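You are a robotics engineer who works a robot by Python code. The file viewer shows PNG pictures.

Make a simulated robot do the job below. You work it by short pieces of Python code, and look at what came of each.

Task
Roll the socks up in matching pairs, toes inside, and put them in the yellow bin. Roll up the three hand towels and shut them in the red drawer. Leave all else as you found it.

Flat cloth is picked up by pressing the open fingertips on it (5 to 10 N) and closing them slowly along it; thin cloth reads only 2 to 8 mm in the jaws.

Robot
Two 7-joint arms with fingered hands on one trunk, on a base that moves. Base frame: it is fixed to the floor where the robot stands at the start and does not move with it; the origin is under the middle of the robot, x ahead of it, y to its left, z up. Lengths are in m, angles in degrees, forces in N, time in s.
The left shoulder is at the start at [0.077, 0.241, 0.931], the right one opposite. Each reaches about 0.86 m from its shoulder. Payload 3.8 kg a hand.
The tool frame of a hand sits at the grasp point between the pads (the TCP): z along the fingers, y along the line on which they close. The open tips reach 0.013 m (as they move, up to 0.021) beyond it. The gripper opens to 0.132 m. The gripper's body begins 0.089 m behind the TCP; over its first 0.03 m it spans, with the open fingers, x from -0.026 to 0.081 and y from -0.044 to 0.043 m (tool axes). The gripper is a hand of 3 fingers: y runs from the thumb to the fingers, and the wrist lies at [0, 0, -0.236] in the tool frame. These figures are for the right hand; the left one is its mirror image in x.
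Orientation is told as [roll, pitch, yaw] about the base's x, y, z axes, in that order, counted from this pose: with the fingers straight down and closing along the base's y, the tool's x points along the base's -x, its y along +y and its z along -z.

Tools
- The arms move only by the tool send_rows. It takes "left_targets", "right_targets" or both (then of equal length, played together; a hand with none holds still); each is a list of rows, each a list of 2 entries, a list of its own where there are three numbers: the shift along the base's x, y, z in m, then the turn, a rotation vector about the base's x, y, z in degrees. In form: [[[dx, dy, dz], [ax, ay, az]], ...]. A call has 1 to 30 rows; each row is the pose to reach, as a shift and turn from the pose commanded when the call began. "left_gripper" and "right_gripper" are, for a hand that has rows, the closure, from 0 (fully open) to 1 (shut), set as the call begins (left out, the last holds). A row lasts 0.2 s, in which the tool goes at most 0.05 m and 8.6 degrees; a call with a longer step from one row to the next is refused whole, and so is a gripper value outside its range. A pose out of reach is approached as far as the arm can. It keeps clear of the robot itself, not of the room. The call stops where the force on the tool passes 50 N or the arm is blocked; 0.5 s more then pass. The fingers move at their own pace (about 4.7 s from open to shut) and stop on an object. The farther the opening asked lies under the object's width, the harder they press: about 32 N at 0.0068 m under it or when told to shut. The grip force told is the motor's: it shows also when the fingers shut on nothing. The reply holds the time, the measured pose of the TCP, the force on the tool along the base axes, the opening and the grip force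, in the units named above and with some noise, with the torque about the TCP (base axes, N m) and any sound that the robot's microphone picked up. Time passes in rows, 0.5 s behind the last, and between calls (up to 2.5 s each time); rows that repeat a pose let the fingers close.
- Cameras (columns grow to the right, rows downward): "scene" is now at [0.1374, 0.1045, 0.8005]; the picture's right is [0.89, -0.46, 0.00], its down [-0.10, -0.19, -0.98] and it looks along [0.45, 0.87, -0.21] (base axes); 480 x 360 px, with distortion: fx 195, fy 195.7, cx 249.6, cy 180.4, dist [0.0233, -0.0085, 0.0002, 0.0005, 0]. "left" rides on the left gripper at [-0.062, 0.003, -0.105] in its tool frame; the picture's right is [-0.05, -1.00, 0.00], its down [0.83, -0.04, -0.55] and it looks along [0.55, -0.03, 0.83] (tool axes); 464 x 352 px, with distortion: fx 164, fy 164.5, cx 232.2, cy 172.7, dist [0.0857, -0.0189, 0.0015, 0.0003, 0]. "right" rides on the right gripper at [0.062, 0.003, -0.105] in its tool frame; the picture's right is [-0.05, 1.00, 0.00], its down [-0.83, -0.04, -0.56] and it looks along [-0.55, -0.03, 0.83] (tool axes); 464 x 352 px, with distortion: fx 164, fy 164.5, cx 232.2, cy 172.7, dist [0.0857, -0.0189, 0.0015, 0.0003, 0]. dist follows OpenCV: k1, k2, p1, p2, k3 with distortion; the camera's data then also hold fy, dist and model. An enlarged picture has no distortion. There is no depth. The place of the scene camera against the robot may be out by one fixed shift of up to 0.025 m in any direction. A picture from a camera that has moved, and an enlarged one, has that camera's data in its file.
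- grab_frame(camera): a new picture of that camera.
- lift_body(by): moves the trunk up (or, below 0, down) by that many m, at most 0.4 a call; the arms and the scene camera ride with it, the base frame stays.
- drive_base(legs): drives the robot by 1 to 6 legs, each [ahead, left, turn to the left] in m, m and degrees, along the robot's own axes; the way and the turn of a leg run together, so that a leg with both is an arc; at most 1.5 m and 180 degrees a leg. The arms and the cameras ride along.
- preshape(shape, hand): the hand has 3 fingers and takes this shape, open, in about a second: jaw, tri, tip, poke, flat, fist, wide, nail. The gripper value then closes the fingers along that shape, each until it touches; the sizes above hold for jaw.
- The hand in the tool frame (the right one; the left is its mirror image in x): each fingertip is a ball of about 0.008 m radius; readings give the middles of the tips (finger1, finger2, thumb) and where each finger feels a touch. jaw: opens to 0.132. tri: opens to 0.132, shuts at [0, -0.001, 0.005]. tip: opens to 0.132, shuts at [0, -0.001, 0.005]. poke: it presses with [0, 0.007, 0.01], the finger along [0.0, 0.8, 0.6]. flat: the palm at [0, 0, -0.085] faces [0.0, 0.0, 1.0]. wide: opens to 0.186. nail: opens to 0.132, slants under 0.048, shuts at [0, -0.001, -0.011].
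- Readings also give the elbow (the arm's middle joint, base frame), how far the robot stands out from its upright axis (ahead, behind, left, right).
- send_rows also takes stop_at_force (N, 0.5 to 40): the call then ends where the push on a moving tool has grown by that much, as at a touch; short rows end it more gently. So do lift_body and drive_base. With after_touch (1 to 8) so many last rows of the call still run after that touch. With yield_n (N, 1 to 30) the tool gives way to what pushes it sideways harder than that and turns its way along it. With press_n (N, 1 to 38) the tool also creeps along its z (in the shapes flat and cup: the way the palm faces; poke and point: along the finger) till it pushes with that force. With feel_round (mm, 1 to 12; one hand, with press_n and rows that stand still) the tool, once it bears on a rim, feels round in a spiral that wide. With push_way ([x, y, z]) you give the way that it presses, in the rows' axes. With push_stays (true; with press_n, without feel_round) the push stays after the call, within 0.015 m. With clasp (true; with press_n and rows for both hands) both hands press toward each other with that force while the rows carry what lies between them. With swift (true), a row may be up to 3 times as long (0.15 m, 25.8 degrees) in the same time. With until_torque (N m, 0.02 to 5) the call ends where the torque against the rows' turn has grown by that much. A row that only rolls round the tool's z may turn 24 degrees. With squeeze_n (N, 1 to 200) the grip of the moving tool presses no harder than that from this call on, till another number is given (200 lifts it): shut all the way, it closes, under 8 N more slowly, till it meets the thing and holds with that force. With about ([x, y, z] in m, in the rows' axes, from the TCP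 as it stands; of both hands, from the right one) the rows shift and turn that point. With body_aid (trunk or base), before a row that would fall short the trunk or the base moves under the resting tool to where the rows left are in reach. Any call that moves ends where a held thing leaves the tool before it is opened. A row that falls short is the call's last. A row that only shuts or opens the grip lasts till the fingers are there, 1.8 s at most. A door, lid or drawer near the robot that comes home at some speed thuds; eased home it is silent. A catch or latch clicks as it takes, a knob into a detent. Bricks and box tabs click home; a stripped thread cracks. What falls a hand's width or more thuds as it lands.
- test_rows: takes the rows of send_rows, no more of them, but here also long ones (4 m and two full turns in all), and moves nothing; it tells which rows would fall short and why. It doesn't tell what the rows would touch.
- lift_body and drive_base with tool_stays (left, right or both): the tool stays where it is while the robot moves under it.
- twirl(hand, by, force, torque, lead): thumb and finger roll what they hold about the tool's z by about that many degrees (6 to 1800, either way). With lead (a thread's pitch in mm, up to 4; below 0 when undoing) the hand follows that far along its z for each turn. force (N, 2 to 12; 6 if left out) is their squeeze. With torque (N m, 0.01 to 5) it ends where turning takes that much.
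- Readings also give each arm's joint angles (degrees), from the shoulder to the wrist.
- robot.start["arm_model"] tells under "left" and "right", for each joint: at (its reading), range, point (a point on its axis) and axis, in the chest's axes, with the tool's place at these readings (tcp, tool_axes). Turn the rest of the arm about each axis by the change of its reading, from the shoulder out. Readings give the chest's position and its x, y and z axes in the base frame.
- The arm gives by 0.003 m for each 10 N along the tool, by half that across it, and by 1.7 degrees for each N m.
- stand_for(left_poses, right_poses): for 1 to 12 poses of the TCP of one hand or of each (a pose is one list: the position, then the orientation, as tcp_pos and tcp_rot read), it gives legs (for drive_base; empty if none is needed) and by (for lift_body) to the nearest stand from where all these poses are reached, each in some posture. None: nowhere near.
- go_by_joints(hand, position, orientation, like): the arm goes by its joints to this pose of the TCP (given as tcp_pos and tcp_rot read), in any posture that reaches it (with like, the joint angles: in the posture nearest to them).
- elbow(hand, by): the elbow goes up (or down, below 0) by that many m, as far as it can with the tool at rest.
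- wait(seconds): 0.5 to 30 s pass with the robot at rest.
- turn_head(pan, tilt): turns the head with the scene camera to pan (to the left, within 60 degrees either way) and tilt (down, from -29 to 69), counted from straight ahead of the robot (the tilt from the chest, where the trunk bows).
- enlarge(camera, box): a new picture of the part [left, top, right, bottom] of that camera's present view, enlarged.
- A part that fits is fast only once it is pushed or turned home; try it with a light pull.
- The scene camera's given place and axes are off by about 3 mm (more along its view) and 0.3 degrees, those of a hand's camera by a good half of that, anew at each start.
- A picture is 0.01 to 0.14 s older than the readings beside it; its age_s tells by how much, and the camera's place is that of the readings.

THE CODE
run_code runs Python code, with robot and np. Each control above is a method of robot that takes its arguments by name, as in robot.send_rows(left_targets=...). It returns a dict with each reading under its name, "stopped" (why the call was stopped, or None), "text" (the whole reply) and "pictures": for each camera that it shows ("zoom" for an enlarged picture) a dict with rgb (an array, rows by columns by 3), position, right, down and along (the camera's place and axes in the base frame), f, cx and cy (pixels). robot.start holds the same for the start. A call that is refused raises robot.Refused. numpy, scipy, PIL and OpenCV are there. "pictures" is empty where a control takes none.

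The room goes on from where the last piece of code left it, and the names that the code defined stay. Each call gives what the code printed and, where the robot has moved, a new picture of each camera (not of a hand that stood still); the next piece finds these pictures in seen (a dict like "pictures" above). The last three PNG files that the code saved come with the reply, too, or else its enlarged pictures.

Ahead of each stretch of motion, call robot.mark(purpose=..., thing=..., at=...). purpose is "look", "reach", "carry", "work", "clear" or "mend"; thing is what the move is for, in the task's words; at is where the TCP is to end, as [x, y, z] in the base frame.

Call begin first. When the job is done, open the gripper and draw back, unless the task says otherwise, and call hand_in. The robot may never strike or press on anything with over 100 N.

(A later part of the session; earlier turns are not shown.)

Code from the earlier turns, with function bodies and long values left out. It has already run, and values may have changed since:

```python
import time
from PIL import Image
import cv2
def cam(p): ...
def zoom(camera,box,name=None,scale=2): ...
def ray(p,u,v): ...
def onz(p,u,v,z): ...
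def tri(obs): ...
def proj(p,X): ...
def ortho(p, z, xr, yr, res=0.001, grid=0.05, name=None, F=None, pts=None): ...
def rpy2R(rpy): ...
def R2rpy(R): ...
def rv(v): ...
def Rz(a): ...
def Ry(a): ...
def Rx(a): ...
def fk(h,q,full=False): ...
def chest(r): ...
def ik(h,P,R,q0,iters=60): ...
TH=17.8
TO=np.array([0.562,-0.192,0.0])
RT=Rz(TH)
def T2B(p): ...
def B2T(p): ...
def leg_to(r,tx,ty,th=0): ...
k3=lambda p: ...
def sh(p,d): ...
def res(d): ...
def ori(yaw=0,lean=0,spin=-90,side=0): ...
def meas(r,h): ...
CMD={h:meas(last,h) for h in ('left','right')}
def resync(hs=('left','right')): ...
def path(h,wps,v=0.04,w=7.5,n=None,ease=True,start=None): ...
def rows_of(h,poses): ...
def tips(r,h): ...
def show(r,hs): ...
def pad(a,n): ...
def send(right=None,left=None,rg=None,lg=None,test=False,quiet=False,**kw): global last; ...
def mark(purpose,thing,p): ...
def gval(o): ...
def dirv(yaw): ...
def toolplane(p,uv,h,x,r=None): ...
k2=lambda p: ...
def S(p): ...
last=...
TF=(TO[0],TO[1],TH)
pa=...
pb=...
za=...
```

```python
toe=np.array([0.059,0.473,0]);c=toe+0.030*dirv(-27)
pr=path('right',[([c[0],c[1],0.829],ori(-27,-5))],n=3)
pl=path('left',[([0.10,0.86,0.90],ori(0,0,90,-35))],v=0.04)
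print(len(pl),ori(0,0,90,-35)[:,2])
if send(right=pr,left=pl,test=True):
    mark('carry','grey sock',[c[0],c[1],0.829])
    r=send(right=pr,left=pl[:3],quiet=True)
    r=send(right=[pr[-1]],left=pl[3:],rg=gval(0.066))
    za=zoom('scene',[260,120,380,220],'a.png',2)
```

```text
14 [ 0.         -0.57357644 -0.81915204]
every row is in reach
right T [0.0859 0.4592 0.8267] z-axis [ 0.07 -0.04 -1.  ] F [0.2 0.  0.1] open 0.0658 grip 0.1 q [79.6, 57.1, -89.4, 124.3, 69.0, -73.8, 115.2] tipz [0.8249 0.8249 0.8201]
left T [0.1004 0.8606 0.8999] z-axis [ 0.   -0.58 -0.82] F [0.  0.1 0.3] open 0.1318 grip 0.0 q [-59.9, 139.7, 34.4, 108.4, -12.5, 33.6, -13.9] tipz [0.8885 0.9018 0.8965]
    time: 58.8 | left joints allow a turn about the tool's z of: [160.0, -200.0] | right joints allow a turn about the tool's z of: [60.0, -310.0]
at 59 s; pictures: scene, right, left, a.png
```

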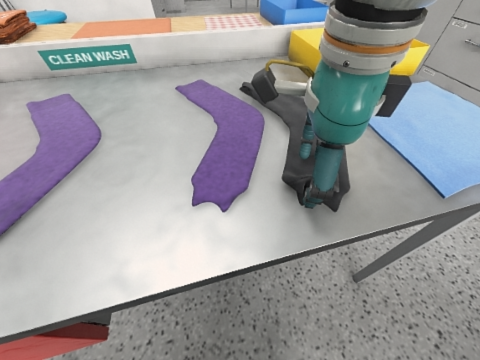

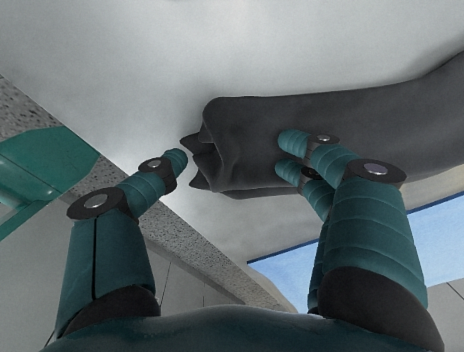

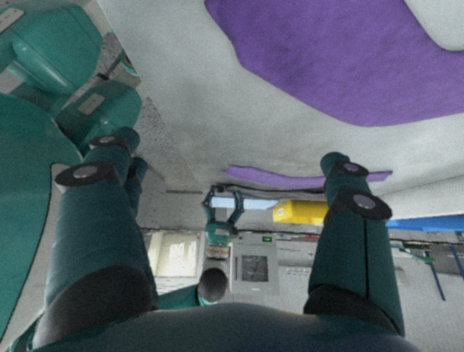

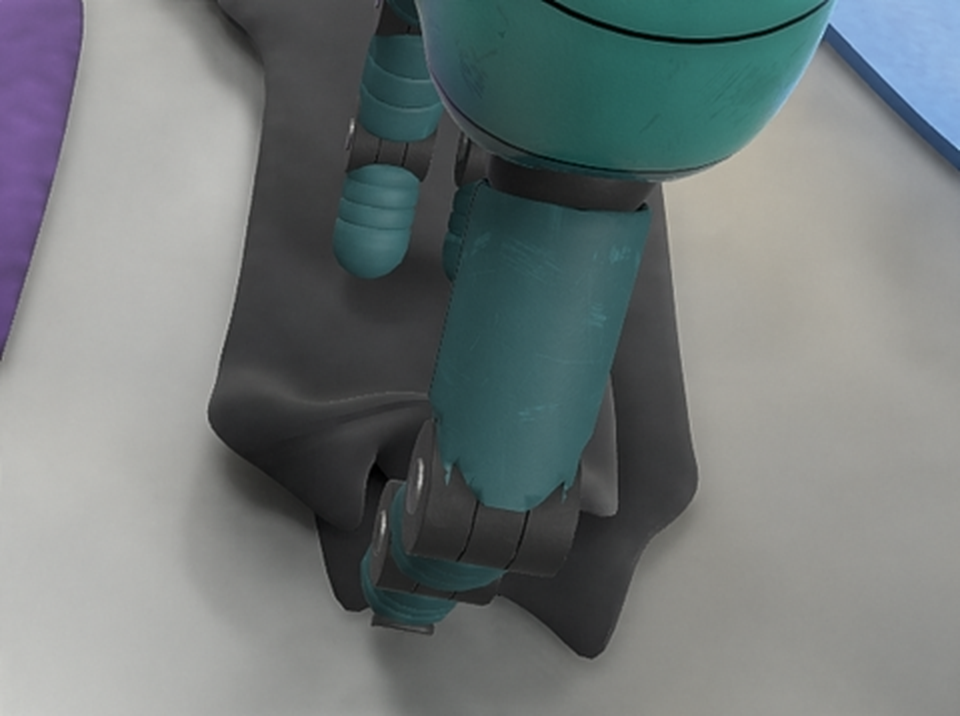

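```python
def camnow(c):
    p=robot.grab_frame(camera=c)['pictures'][c]
    return S(p) if c=='scene' else p
def view(c,pT,half=0.08,name=None,size=(720,540),marks=None,gamma=0.75,p=None):
    p=p or camnow(c);X=T2B(pT);o=np.array(p['position']);d=X-o;dist=np.linalg.norm(d);d/=dist
    up=np.array([0,0,1.]) if abs(d[2])<0.95 else RT[:,0]
    rt=np.cross(d,up);rt/=np.linalg.norm(rt);dn=np.cross(d,rt);W,H=size;f=W/2/(half/dist)
    U,V=np.meshgrid(np.arange(W)-W/2,np.arange(H)-H/2)
    Q=o+dist*(d+U[...,None]/f*rt+V[...,None]/f*dn)
    u,v=proj(p,Q[::20,::20]);ok=u>-5000;h_,w_=p['rgb'].shape[:2]
    box=[max(0,int(u[ok].min())-2),max(0,int(v[ok].min())-2),min(w_,int(u[ok].max())+3),min(h_,int(v[ok].max())+3)]
    z=robot.enlarge(camera=c,box=box)['pictures']['zoom'];z=S(z) if c=='scene' else z
    u,v=proj(z,Q);im=cv2.remap(np.ascontiguousarray(z['rgb']),u.astype(np.float32),v.astype(np.float32),cv2.INTER_CUBIC)
    im=(255*(im/255.)**gamma).astype(np.uint8)
    vc=dict(position=o,right=rt,down=dn,along=d,f=f,cx=W/2,cy=H/2,rgb=im.copy())
    for m in (marks or []):
        a,b=proj(vc,T2B(m));cv2.circle(im,(int(a),int(b)),3,(255,0,0),1)
    vc['img']=im
    if name:Image.fromarray(im).save(name)
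    return vc
def views(pT,cams=('left','scene','right'),half=0.08,name='v.png',size=(640,480),**kw):
    out={}
    for c in cams:
        try: out[c]=view(c,pT,half,size=size,**kw)
        except Exception as e: print(c,'no view',e)
    Image.fromarray(np.hstack([v['img'] for v in out.values()])).save(name);return out
V=views([0.09,0.46,0.82])
```

```text
at 59 s; pictures: v.png
```

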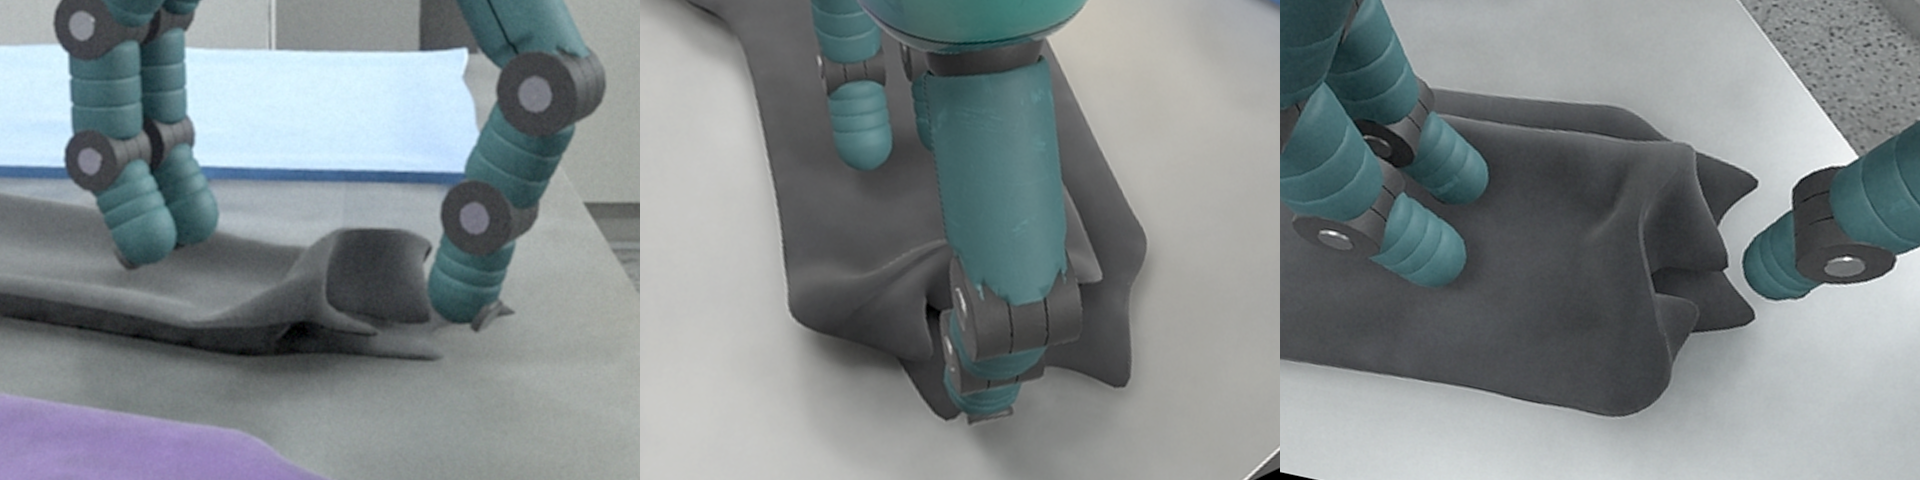

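```python
c=np.array([0.084,0.454,0])
mark('reach','grey socks',[c[0],c[1],0.817])
r=send(right=path('right',[([c[0],c[1],0.824],ori(-27,-10))],n=1)+path('right',[([c[0],c[1],0.808],None)],v=0.004,ease=False,start=(np.array([c[0],c[1],0.824]),ori(-27,-10))),stop_at_force=3)
V=views([0.09,0.46,0.82],name='a.png')
r=send(right=[CMD['right']]*3,rg=1.0,press_n=5,squeeze_n=15)
V=views([0.09,0.46,0.82],name='b.png')
```

```text
right T [0.0841 0.4538 0.8229] z-axis [ 0.15 -0.07 -0.99] F [ 0.1 -0.3  1.4] open 0.0655 grip 0.1 q [79.8, 56.5, -91.9, 127.5, 62.0, -75.7, 120.8] tipz [0.8247 0.8246 0.8128]
    time: 59.9 | right_touch: [-, -, [0.0031, -0.047, 0.0145]] | right joints allow a turn about the tool's z of: [80.0, -320.0] | stopped in row 3 (right hand): the force on the tool changed by as much as was asked; the commanded pose now lies on the row's line, as far along as the tool got
right T [0.0851 0.4533 0.8188] z-axis [ 0.15 -0.08 -0.99] F [ 0.6 -0.3  3.9] open 0.0 grip 14.9 q [79.3, 56.3, -92.1, 127.1, 61.2, -75.4, 120.8] tipz [0.8156 0.8141 0.8136]
    time: 63.6 | right joints allow a turn about the tool's z of: [80.0, -320.0]
at 64 s; pictures: scene, right, a.png, b.png
```

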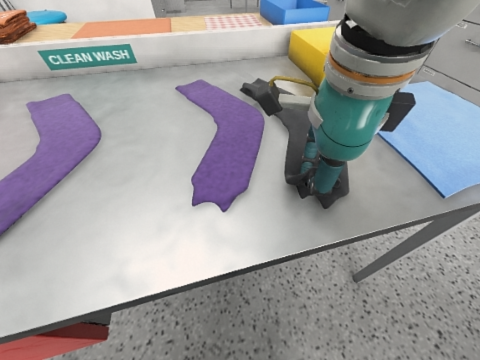

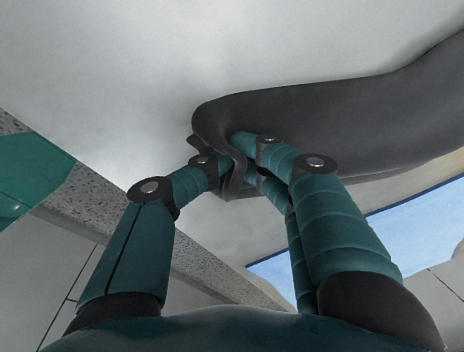

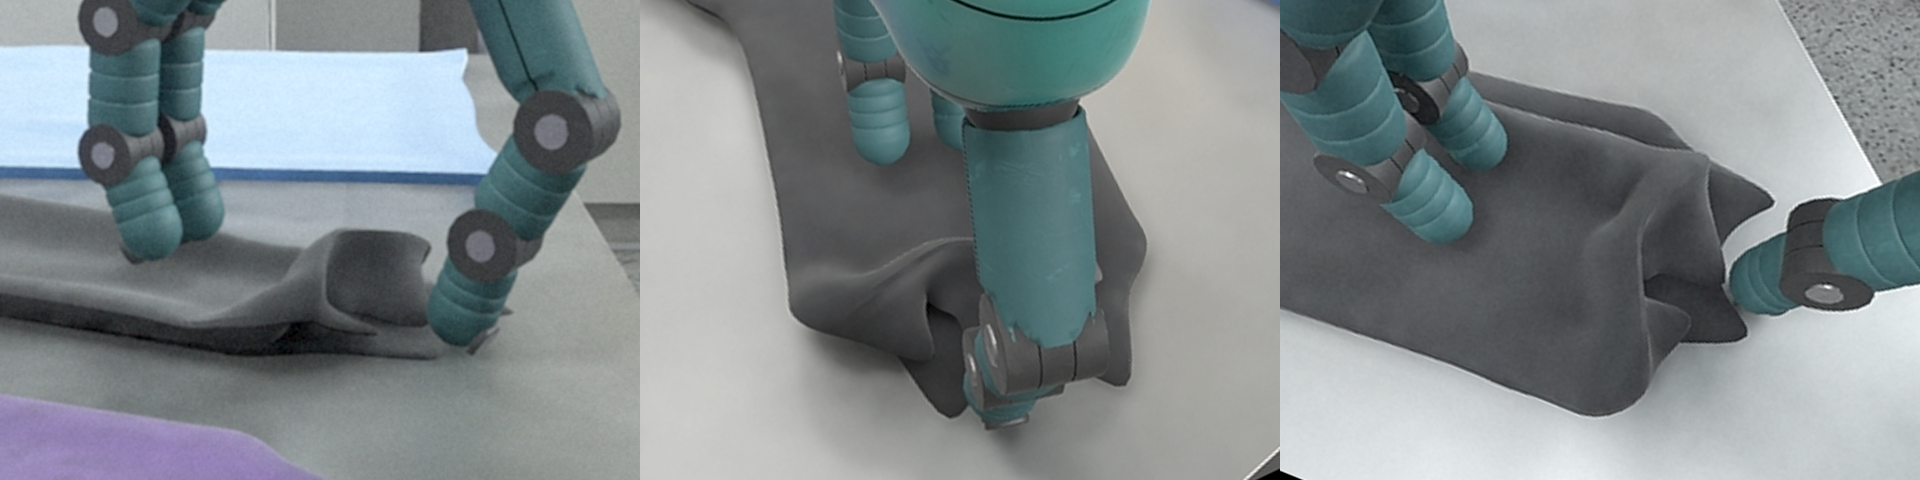

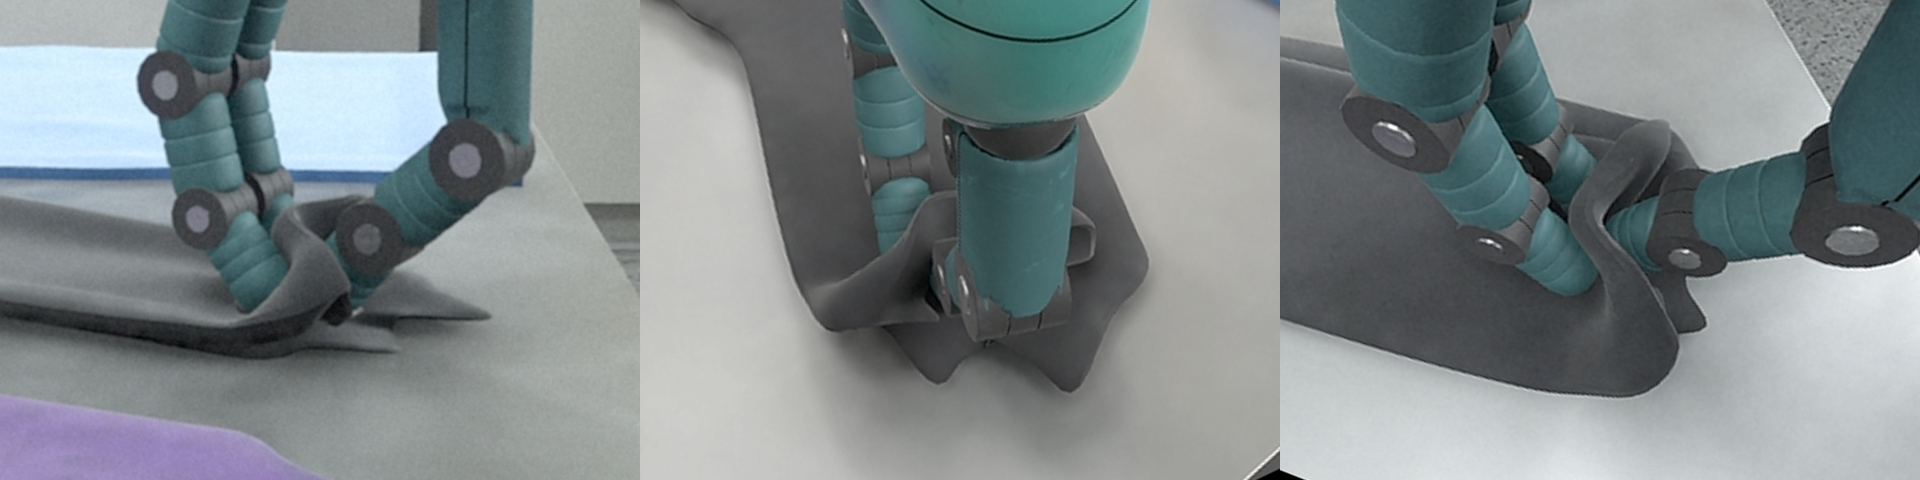

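```python
def pz(vc,u,v,z): return B2T(onz(vc,u,v,z)).round(4)
for nm,uv in (('L spike',(940-640,383)),('notch',(990-640,342)),('R spike',(1072-640,391)),('R shoulder',(1148-640,265))):
    print(nm,pz(V['scene'],*uv,0.803))
print(tips(last,'right').round(4))
print('L spike tri',B2T(tri([(V['scene'],300,383),(V['left'],396,350),(V['right'],1703-1280,327)])[0]),tri([(V['scene'],300,383),(V['left'],396,350),(V['right'],1703-1280,327)])[1])
print('R spike tri',B2T(tri([(V['scene'],432,391),(V['left'],490,315)])[0]))
```

```text
L spike [0.0695 0.4846 0.803 ]
notch [0.0709 0.467  0.803 ]
R spike [0.0467 0.4626 0.803 ]
R shoulder [0.0624 0.4178 0.803 ]
[[0.0972 0.4608 0.8156]
 [0.0886 0.4382 0.8141]
 [0.08   0.4562 0.8136]]
L spike tri [0.06969597 0.48270148 0.8001    ] [0.0016, 0.0029, 0.004]
R spike tri [0.04744589 0.46148771 0.8009    ]
at 64 s; pictures: none, as the robot has not moved
```

```python
th=np.array([0.075,0.461,0]);o=0.05;c=th+(o/2+0.009)*dirv(-29)
mark('mend','grey socks',[c[0],c[1],0.817])
p0=CMD['right'][0]
pa=path('right',[([p0[0],p0[1],0.826],ori(-29,-3)),([c[0],c[1],0.827],ori(-29,0))],n=9,ease=False)
r=send(right=pa,rg=gval(o),quiet=True)
r=send(right=path('right',[([c[0],c[1],0.810],None)],v=0.004,ease=False),stop_at_force=5)
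V=views([0.09,0.46,0.82],name='a.png')
```

```text
right T [0.1049 0.4445 0.8194] z-axis [ 0. -0. -1.] F [0.  0.1 2.6] open 0.0506 grip 0.0 q [78.6, 59.2, -88.4, 117.8, 75.6, -70.1, 106.8] tipz [0.8144 0.8147 0.8154]
    time: 67.4 | right joints allow a turn about the tool's z of: [70.0, -280.0] | stopped in row 4 (right hand): the force on the tool changed by as much as was asked; the commanded pose now lies on the row's line, as far along as the tool got
at 68 s; pictures: scene, right, a.png
```

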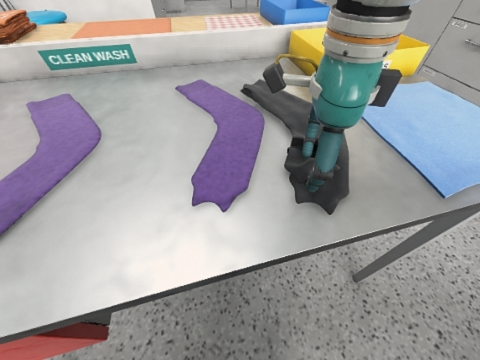

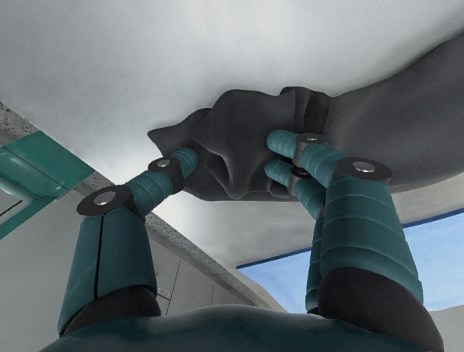

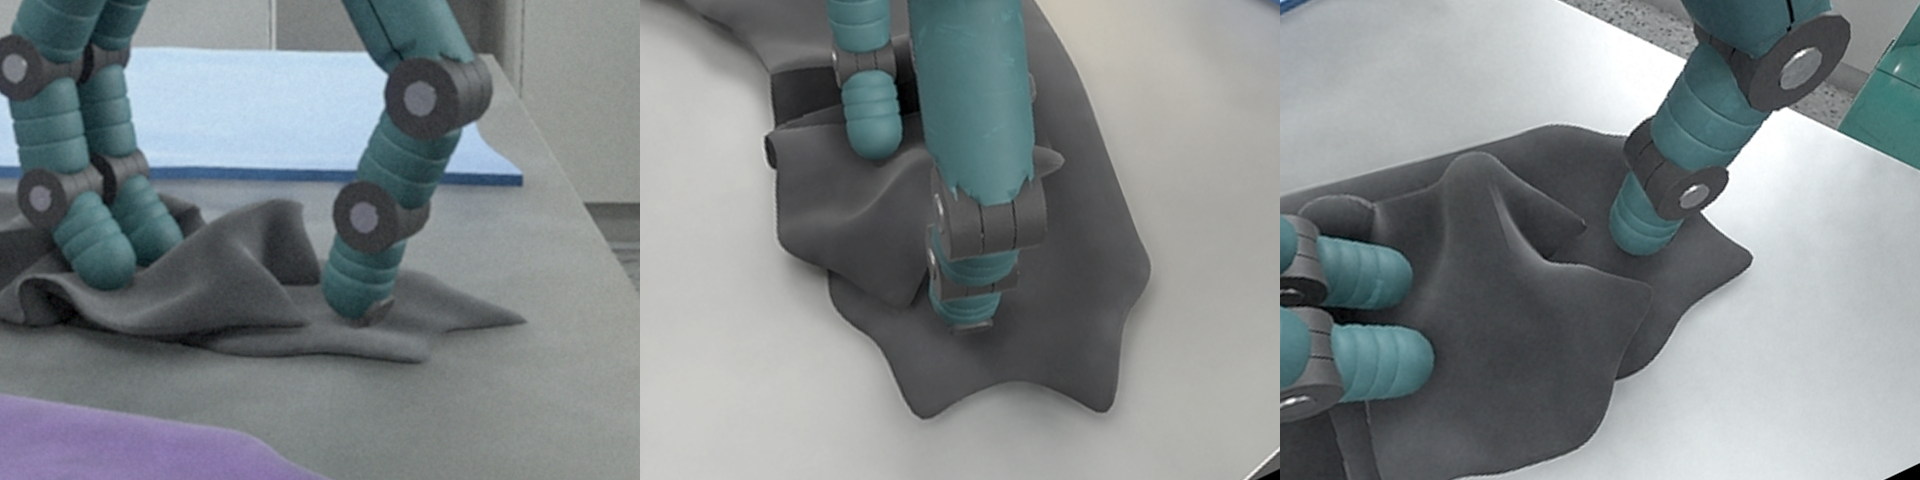

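```python
mark('work','grey socks',CMD['right'][0])
r=send(right=[CMD['right']]*3,press_n=7)
r=send(right=[CMD['right']]*1,rg=1.0,press_n=7,squeeze_n=12)
V=views([0.10,0.45,0.82],name='b.png')
```

```text
right T [0.1049 0.4447 0.819 ] z-axis [ 0.01 -0.   -1.  ] F [ 0.  -0.9  7. ] open 0.0504 grip 0.0 q [78.4, 59.1, -88.5, 117.8, 75.3, -70.2, 107.0] tipz [0.8141 0.8144 0.8149]
    time: 68.8 | right joints allow a turn about the tool's z of: [70.0, -280.0]
right T [0.1051 0.445  0.8191] z-axis [ 0. -0. -1.] F [ 0.6 -0.4  5.1] open 0.0 grip 11.8 q [78.4, 59.2, -88.4, 117.7, 75.6, -70.1, 106.6] tipz [0.8145 0.8143 0.8144]
    time: 71.8 | right joints allow a turn about the tool's z of: [70.0, -280.0]
at 72 s; pictures: scene, right, b.png
```

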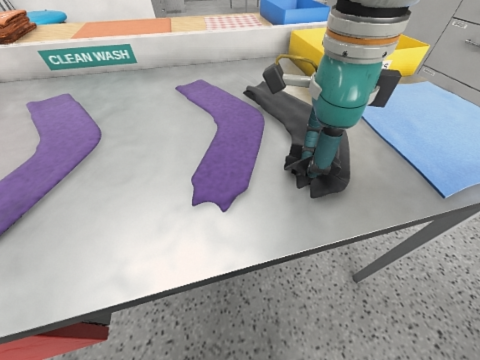

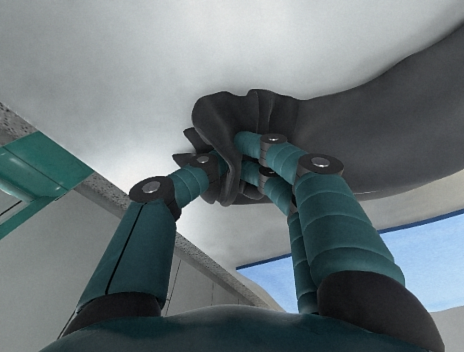

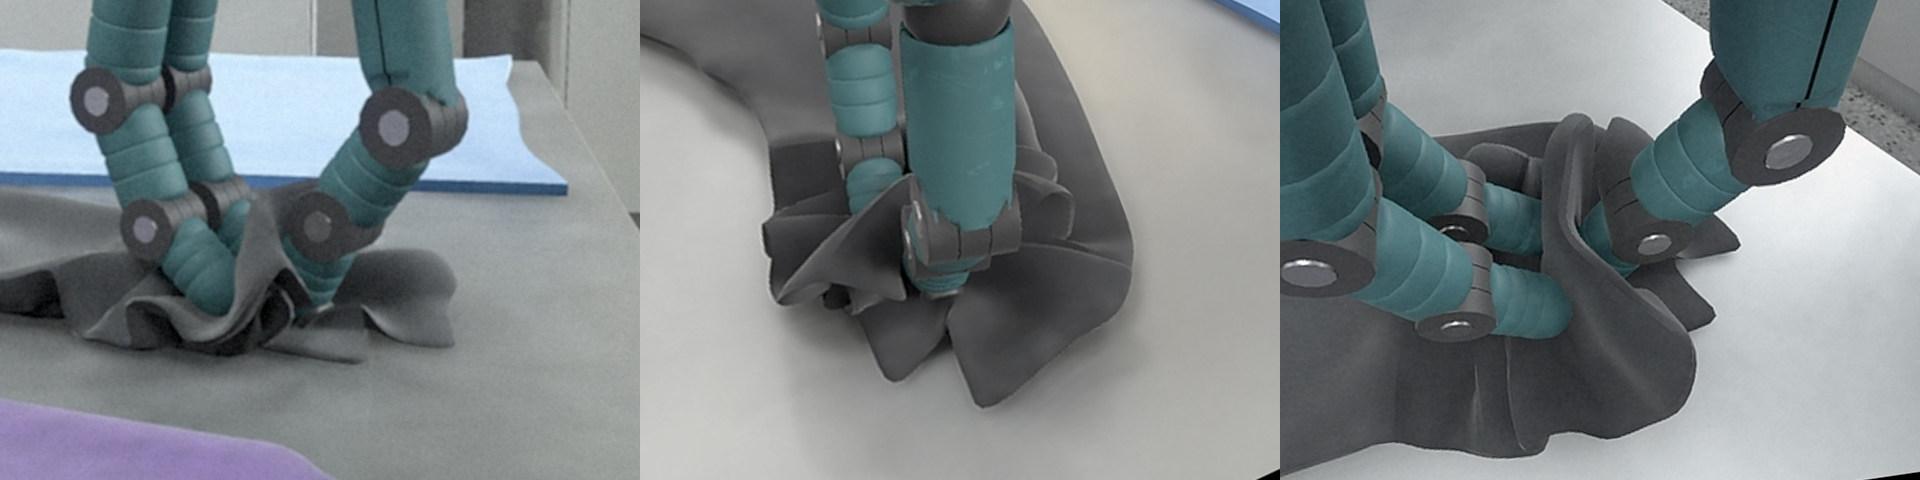

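```python
pa=path('right',[([0.103,0.446,0.85],ori(-27,5)),([0.11,0.443,0.895],ori(-27,20))],v=0.02)
if send(right=pa,test=True):
    mark('work','grey socks',[0.11,0.443,0.895])
    r=send(right=pa)
    V=views([0.12,0.44,0.85],half=0.11,name='b.png')
```

```text
every row is in reach
right T [0.109  0.4422 0.8936] z-axis [-0.31  0.16 -0.94] F [ 0.2  0.3 -0.1] open 0.0 grip 12.3 q [80.8, 62.7, -79.7, 104.9, 107.5, -78.4, 82.3] tipz [0.8861 0.8868 0.8916]
    time: 73.3 | right joints allow a turn about the tool's z of: [90.0, -250.0]
at 74 s; pictures: scene, right, b.png
```

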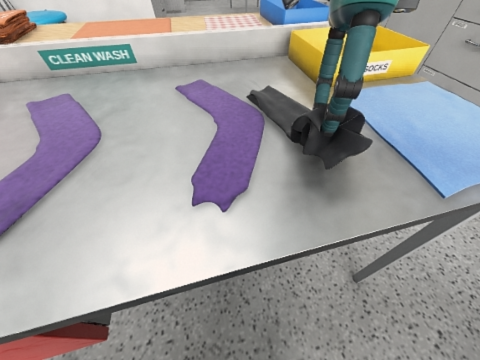

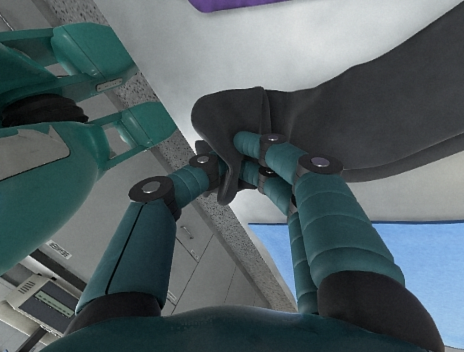

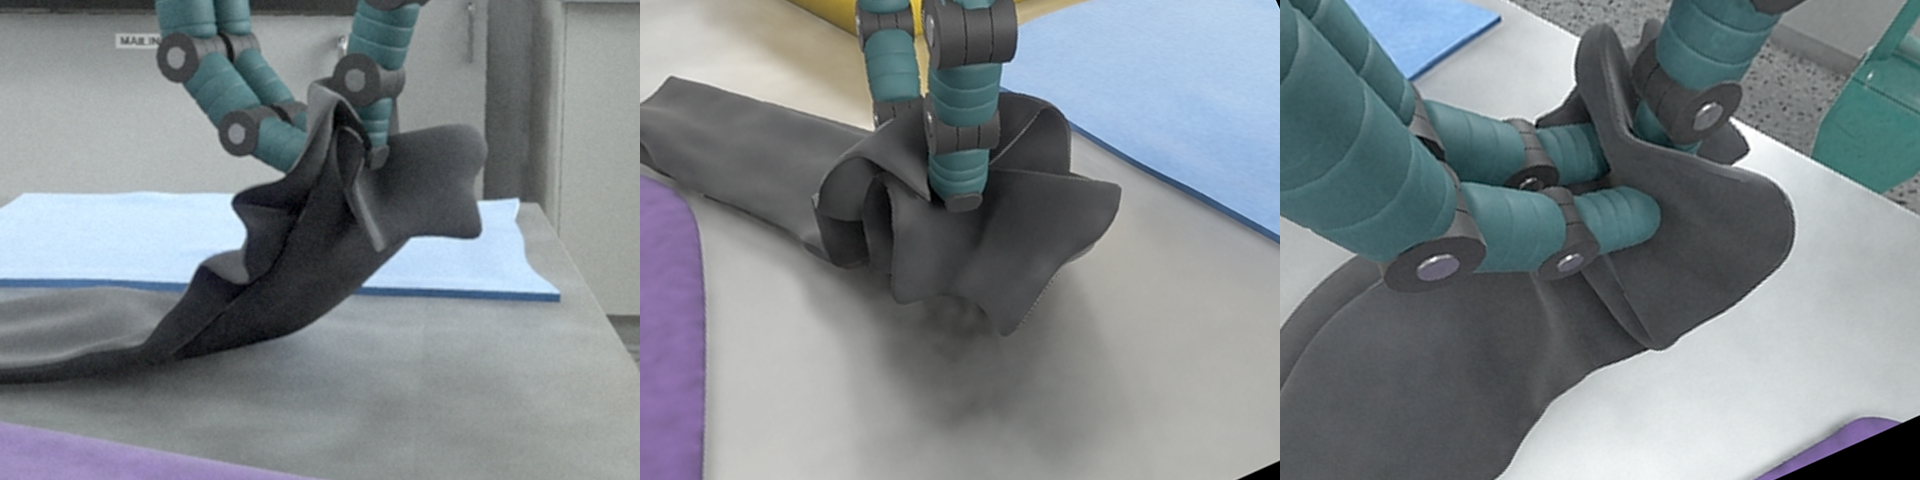

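```python
p0=CMD['right'][0].copy();d=dirv(-27)
def at(s,z,p0=None,d=None): return [p0[0]+s*d[0],p0[1]+s*d[1],z]
pa=path('right',[(at(0.028,0.88,p0,d),ori(-27,40)),(at(0.04,0.855,p0,d),ori(-27,50)),(at(0.032,0.834,p0,d),ori(-27,50))],v=0.012,w=7)
if send(right=pa,test=True):
    mark('work','grey socks',pa[-1][0])
    r=send(right=pa)
    V=views([0.13,0.43,0.83],half=0.10,name='b.png')
```

```text
every row is in reach
right T [0.1383 0.4283 0.8323] z-axis [-0.68  0.35 -0.64] F [ 0.1 -0.   1. ] open 0.0 grip 11.5 q [72.2, 43.1, -80.4, 55.9, 126.9, -99.3, 50.1] tipz [0.8223 0.8229 0.8346]
    time: 78.6 | right joints allow a turn about the tool's z of: [130.0, -230.0]
at 79 s; pictures: scene, right, b.png
```

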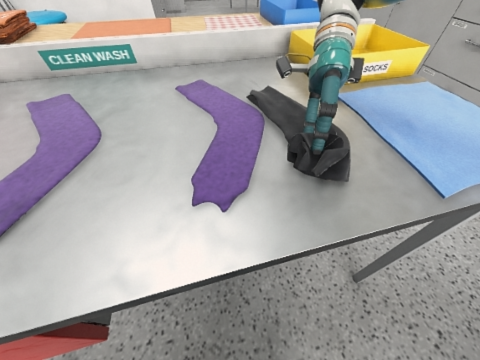

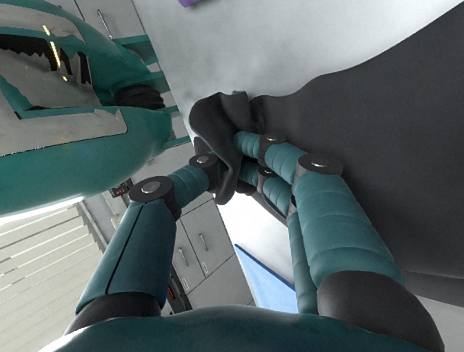

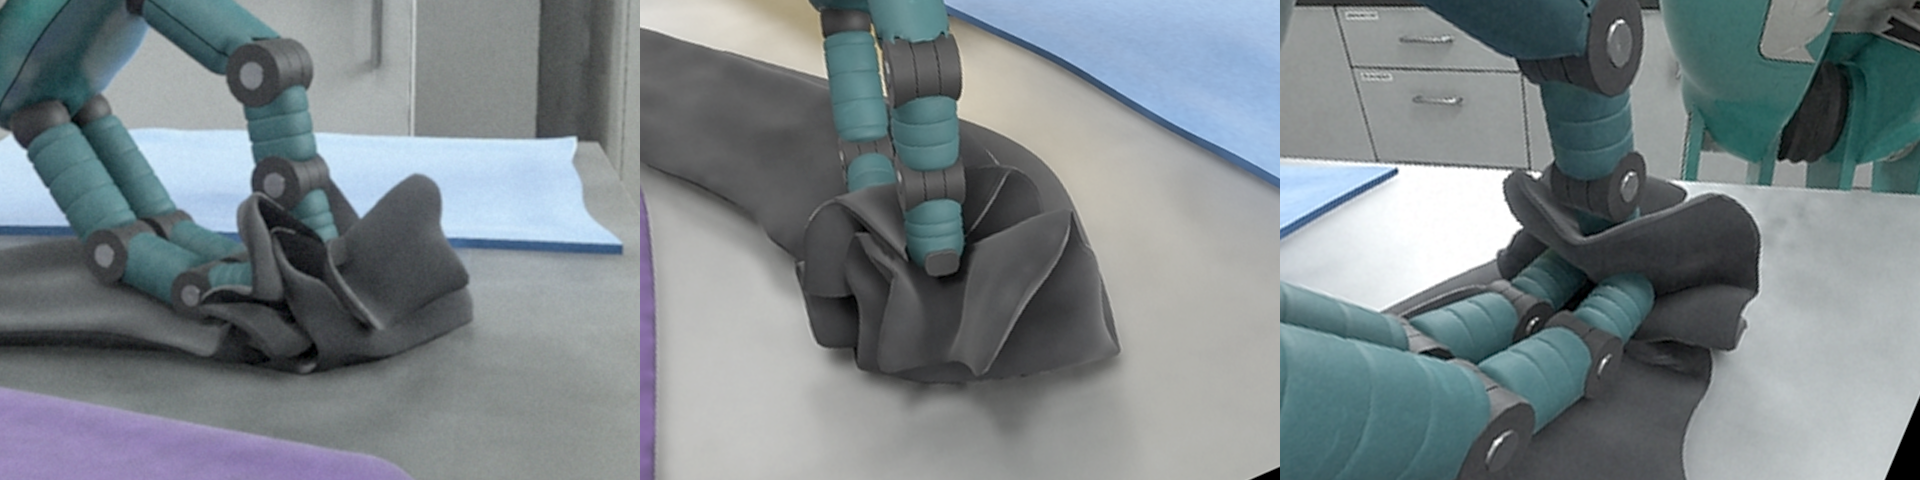

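```python
import shutil,os,sys
print(shutil.which('gcc'),shutil.which('cc'),os.cpu_count(),sys.version)
try:
    import numba;print('numba',numba.__version__)
except Exception as e:print(e)
v1=view('left',[0.13,0.43,0.83],0.07,name='a.png',size=(1000,700))
```

```text
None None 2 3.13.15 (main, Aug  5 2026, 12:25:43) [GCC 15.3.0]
No module named 'numba'
at 82 s; pictures: a.png
```

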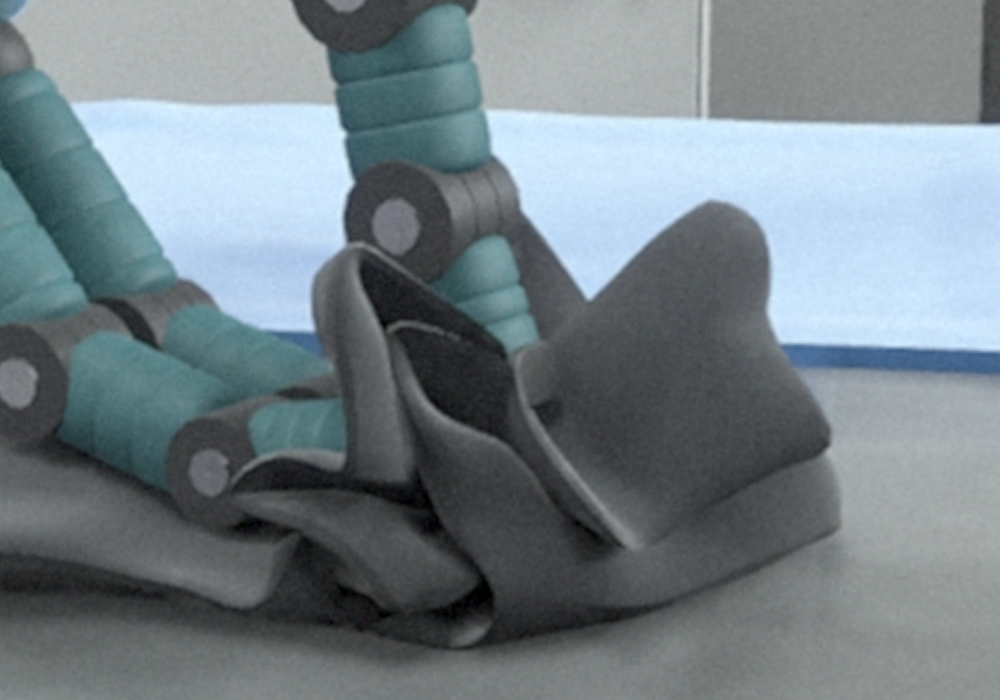

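```python
src='''
import numpy as np, cv2
from scipy.spatial import cKDTree
def fgeo(o):
    # half geometry (y,z) of tip, DIP, PIP, base in tool frame
    a=o/0.06
    return np.array([[0.008+o/2,0.0052-0.001*min(a,1)],[0.022+0.0235*a,-0.012-0.005*min(a,1)],[0.039+0.015*a,-0.042-0.007*min(a,1)],[0.033,-0.092]])
def fworld(x,z,lean,o):
    l=np.radians(lean);ez=np.array([-np.sin(l),-np.cos(l)]);ey=np.array([np.cos(l),-np.sin(l)]);g=fgeo(o);P=np.array([x,z])
    return np.array([P+s*g[:,:1]*ey+g[:,1:]*ez for s in (1,-1)])  # fingers, thumb
class Sim:
    def __init__(s,L=0.31,r=0.003,c=0.02,x0=0.02,h=0.004,mut=0.35,muc=0.55,muf=1.0):
        s.N=N=int(L/h)+1;s.h=h;s.r=r;s.p=np.stack([x0+h*np.arange(N),np.full(N,r)],1);s.v=np.zeros((N,2))
        s.dt=2.5e-4;s.ks=6e6;s.kb=9.81*c**3/h**4;s.kc=2.5e6;s.mut,s.muc,s.muf=mut,muc,muf
        s.tt=np.zeros(N);s.tf=np.zeros((N,2));s.tc=np.zeros((N,N));s.hand=np.array([0,0.2,0,0.05]);s.frames=[];s.gf=0;s.skip=int(np.ceil(2*r*1.5/h))
    def fr(s,st,vt,fn,mu):
        st=st+vt*s.dt*s.kc*0.5;lim=mu*fn;st=np.clip(st,-lim,lim);return st,np.clip(st+200*vt,-lim,lim)
    def run(s,keys,vis=False):
        # keys: (T,x,z,lean,open)
        N=s.N;dt=s.dt;ar=np.arange(N)
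        for key in keys:
            h0=s.hand.copy();h1=np.array(key[1:],float);nb=max(1,int(key[0]/dt/20))
            for b in range(nb):
                W0=fworld(*(h0+(h1-h0)*b/nb));W1=fworld(*(h0+(h1-h0)*(b+1)/nb));Wv=(W1-W0)/(20*dt)
                pr=cKDTree(s.p).query_pairs(2*s.r+0.002,output_type='ndarray');pr=pr[pr[:,1]-pr[:,0]>s.skip];I,J=pr[:,0],pr[:,1]
                A=W0[:,:3];B=W0[:,1:];AB=B-A;D=s.p[:,None,None,:]-A;u=np.clip((D*AB).sum(-1)/(AB*AB).sum(-1),0,1);dd=np.linalg.norm(D-u[...,None]*AB,axis=-1)
                seg=dd.argmin(2);fi,ff=np.nonzero(dd.min(2)<0.0095+s.r+0.003);fs=seg[fi,ff];a0=A[ff,fs];ab=AB[ff,fs];av=Wv[ff,fs];abv=Wv[ff,fs+1]-av;ab2=(ab*ab).sum(1)
                for k in range(20):
                    p=s.p;v=s.v;F=-3.0*v;F[:,1]-=9.81
                    e=p[1:]-p[:-1];l=np.sqrt((e*e).sum(1));t=e/l[:,None];dv=v[1:]-v[:-1]
                    f=(s.ks*(l-s.h)+300*(dv*t).sum(1))[:,None]*t
                    ang=np.arctan2(t[:-1,0]*t[1:,1]-t[:-1,1]*t[1:,0],(t[:-1]*t[1:]).sum(1));n=t[:,::-1]*[-1,1];om=(dv*n).sum(1)/s.h
                    M=np.zeros(N);M[1:-1]=(s.kb*ang+60*(om[1:]-om[:-1]))*s.h
                    f+=(M[:-1]-M[1:])[:,None]*n
                    F[:-1]+=f;F[1:]-=f
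                    q=np.stack([np.maximum(p[:,0],0),np.clip(p[:,1],-0.025,0)],1);d=p-q;dl=np.sqrt((d*d).sum(1))+1e-12;nn=d/dl[:,None]
                    ins=dl<1e-9;nn[ins]=[0,1];pen=s.r-dl;fn=np.maximum(0,s.kc*pen-500*(v*nn).sum(1))*(pen>0);tg=nn[:,::-1]*[-1,1]
                    s.tt,ft=s.fr(s.tt,(v*tg).sum(1),fn,s.mut);F+=fn[:,None]*nn-ft[:,None]*tg
                    if len(I):
                        d=p[I]-p[J];dl=np.sqrt((d*d).sum(1));nn=d/dl[:,None];pen=2*s.r-dl;w=v[I]-v[J];fn=np.maximum(0,s.kc*pen-200*(w*nn).sum(1))*(pen>0);tg=nn[:,::-1]*[-1,1]
                        s.tc[I,J],ft=s.fr(s.tc[I,J],(w*tg).sum(1),fn,s.muc);g=fn[:,None]*nn-ft[:,None]*tg
                        for a in (0,1):F[:,a]+=np.bincount(I,g[:,a],N)-np.bincount(J,g[:,a],N)
                    if len(fi):
                        D=p[fi]-a0-av*k*dt;u=np.clip((D*ab).sum(1)/ab2,0,1);d=D-u[:,None]*ab;dl=np.sqrt((d*d).sum(1))+1e-9;nn=d/dl[:,None]
                        pen=s.r+np.where(fs==0,0.008+0.001*u,0.0095)-dl;w=v[fi]-av-u[:,None]*abv;fn=np.maximum(0,s.kc*pen-300*(w*nn).sum(1))*(pen>0);tg=nn[:,::-1]*[-1,1]
                        s.tf[fi,ff],ft=s.fr(s.tf[fi,ff],(w*tg).sum(1),fn,s.muf);g=fn[:,None]*nn-ft[:,None]*tg
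                        for a in (0,1):F[:,a]+=np.bincount(fi,g[:,a],N)
                        s.gf=min(fn[ff==0].sum(),fn[ff==1].sum())/9.81/N
                    else:s.gf=0
                    s.v=v+F*dt;s.p=p+s.v*dt
            s.hand=h1
            if vis:s.snap()
    def turns(s):
        e=np.diff(s.p,axis=0);a=np.unwrap(np.arctan2(e[:,1],e[:,0]));return np.degrees(a[-1]-a[0])
    def packet(s):
        up=np.nonzero(s.p[:,1]>s.r+0.002)[0];P=s.p[:up.max()+1] if len(up) else s.p[:2];return P[:,0].min()-s.r,P[:,0].max()+s.r,P[:,1].max()+s.r
    def snap(s,txt=''):
        im=np.full((220,300,3),255,np.uint8);k=1700;x0=getattr(s,'x0',-0.05);T=lambda p:(int((p[0]-x0)*k),int(180-p[1]*k))
        cv2.rectangle(im,T((0,0)),T((1,-0.025)),(200,200,200),-1)
        W=fworld(*s.hand)
        for f in range(2):
            for j in range(3):cv2.line(im,T(W[f,j]),T(W[f,j+1]),(0,150,140) if f==0 else (100,200,200),int(0.017*k))
        for i in range(s.N-1):cv2.line(im,T(s.p[i]),T(s.p[i+1]),(int(255-255*i/s.N),40,int(255*i/s.N)),max(1,int(2*s.r*k)-4))
        cv2.putText(im,'%d g%.0f %s'%(s.turns(),s.gf,txt),(3,14),0,0.5,(0,0,0),1);im[:,-1]=0;im[-1]=0;s.frames.append(im)
def sheet(frames,name,cols=6):
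    fr=list(frames)+[np.full_like(frames[0],255)]*(-len(frames)%cols)
    cv2.imwrite(name,np.vstack([np.hstack(fr[i:i+cols]) for i in range(0,len(fr),cols)])[...,::-1])
'''
open('sim2d.py','w').write(src);exec(src)
def tcp_for(which,tx,tz,lean,o):
    W=fworld(0,0,lean,o);t=W[0 if which=='f' else 1,0];return tx-t[0],tz-t[1],lean,o
def firstfold(s,fold=0.045,lean1=50,xe=0.02):
    r=s.r
    s.hand=np.array(tcp_for('f',-0.004,0.03,-60,0.04))
    s.run([(0.3,*tcp_for('f',-0.004,0.009+2*r,-60,0.04))],True)
    og=2*r-0.0015
    s.run([(0.5,*tcp_for('f',-0.004,0.009+2*r,-60,og))],True)
    s.run([(0.4,0.0,fold*0.8,-10,og),(0.4,xe+fold*0.6,fold,lean1,og),(0.3,xe+fold*0.9,0.023+2*r,lean1,og)],True)
    x=s.hand[0]
    s.run([(0.25,x+0.004,0.030+2*r,lean1,0.02),(0.4,x+0.035,0.05,lean1,0.03),(0.3,x+0.03,0.09,20,0.04)],True)
t0=time.time();fr=[]
for c_,r_ in ((0.013,0.0025),(0.02,0.003)):
    s=Sim(L=0.31,r=r_,c=c_,x0=-0.025);s.run([(0.2,*s.hand)]);firstfold(s);fr+=s.frames;print(time.time()-t0,s.packet())
sheet(fr,'a.png',4)
```

```text
1.8260328769683838 (np.float64(0.012202323764237062), np.float64(0.04788183759758209), np.float64(0.017731137275537663))
3.388788938522339 (np.float64(-0.021776792545767996), np.float64(-0.01325207237779382), np.float64(-0.00767764990961397))
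at 82 s; pictures: a.png
```

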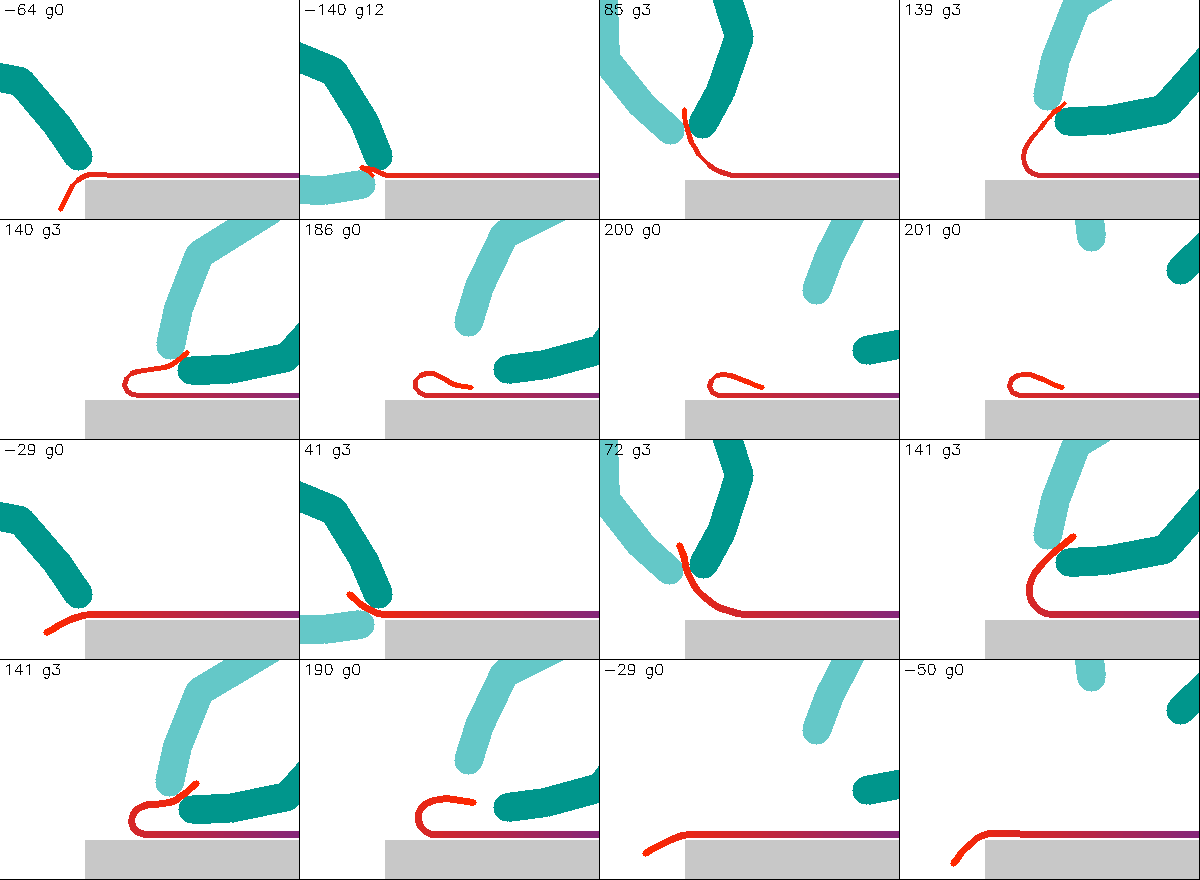

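```python
import copy
def close_to(s,fn,o0,gmax=6,omin=0.002,rate=0.05):
    o=o0
    while o>omin:
        o-=0.001;s.run([(0.001/rate,*fn(o))])
        if s.gf>gmax:break
    s.snap('o%.0f'%(o*1e3));return o
def release(s,o,lean1):
    x,z=s.hand[:2];l=np.radians(lean1);do=0.016
    s.run([(0.3,x+0.002,z+do/2*np.sin(l),lean1,o+do),(0.35,x+0.035,z+0.028,lean1,o+do+0.01),(0.3,x+0.03,0.10,20,0.05),(0.1,x+0.03,0.10,20,0.05)]);s.snap()
def strokeP(s,lean0=-25,lean1=50,lift=0.008,adv=0.0):
    a,b,H=s.packet();r=s.r;s.x0=a-0.06
    th=np.array([a-0.012,0.011]);l=np.radians(lean0);o0=(b-a+0.024)/np.cos(l)-0.016
    k=tcp_for('t',*th,lean0,o0);s.run([(0.2,k[0],0.10,lean0,o0),(0.3,*k)],False);s.snap()
    o=close_to(s,lambda o:tcp_for('t',th[0]+(o0-o)/2*np.cos(l),th[1],lean0,o),o0)
    x,z=s.hand[:2];ze=0.022+2*r+o/2*np.sin(np.radians(lean1))
    s.run([(0.4,x+adv/2,ze+lift,(lean0+lean1)/2,o),(0.4,x+adv,ze,lean1,o)]);s.snap()
    release(s,o,lean1)
def strokeF(s,delta=0.02,lean1=50,leanc=10,adv=0.0):
    a,b,H=s.packet();r=s.r;s.x0=a-0.06
    n=max(2,round(s.turns()/180)+1);fz=0.008+min(H,2*r*n+0.001);f=np.array([a+delta,fz]);th=np.array([a-0.012,0.011])
    d=f-th;o0=np.linalg.norm(d)-0.016;lean0=-np.degrees(np.arctan2(d[1],d[0]))
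    k=tcp_for('f',*f,lean0,o0);s.run([(0.2,k[0],0.10,lean0,o0),(0.3,*k)]);s.snap()
    og=2*r*n
    o=close_to(s,lambda o:tcp_for('f',*f,lean0+(leanc-lean0)*np.clip((o0-0.004-o)/max(0.004,o0-0.004-og),0,1),o),o0)
    x,z=s.hand[:2];ze=0.022+2*r+o/2*np.sin(np.radians(lean1));w=b-a
    s.run([(0.35,x+adv*0.4,max(ze,w*0.9),25,o),(0.3,x+adv*0.9,max(ze,w*0.8),lean1,o),(0.2,x+adv,ze,lean1,o)]);s.snap()
    release(s,o,lean1)
base={}
for c_,r_,fold in ((0.013,0.0025,0.05),(0.02,0.003,0.08)):
    s=Sim(L=0.31,r=r_,c=c_,x0=-0.025);s.run([(0.2,*s.hand)]);firstfold(s,fold);s.p[:,0]+=0.15;s.hand[0]+=0.15;s.frames=[];base[c_]=s;print(s.packet(),s.turns())
fr=[]
for c_ in base:
    s=copy.deepcopy(base[c_])
    for i in range(4):strokeP(s,adv=0.01)
    fr+=s.frames
sheet(fr,'a.png',8);fr=[]
for c_ in base:
    s=copy.deepcopy(base[c_])
    for i in range(4):strokeF(s,adv=0.02)
    fr+=s.frames
sheet(fr,'b.png',8)
```

```text
(np.float64(0.1616140300893977), np.float64(0.19721517452623105), np.float64(0.017946223412992228)) 203.2871789423296
(np.float64(0.12145632623321086), np.float64(0.13024867890407768), np.float64(-0.01070117921355242)) -45.757876832171775
at 82 s; pictures: none, as the robot has not moved
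```

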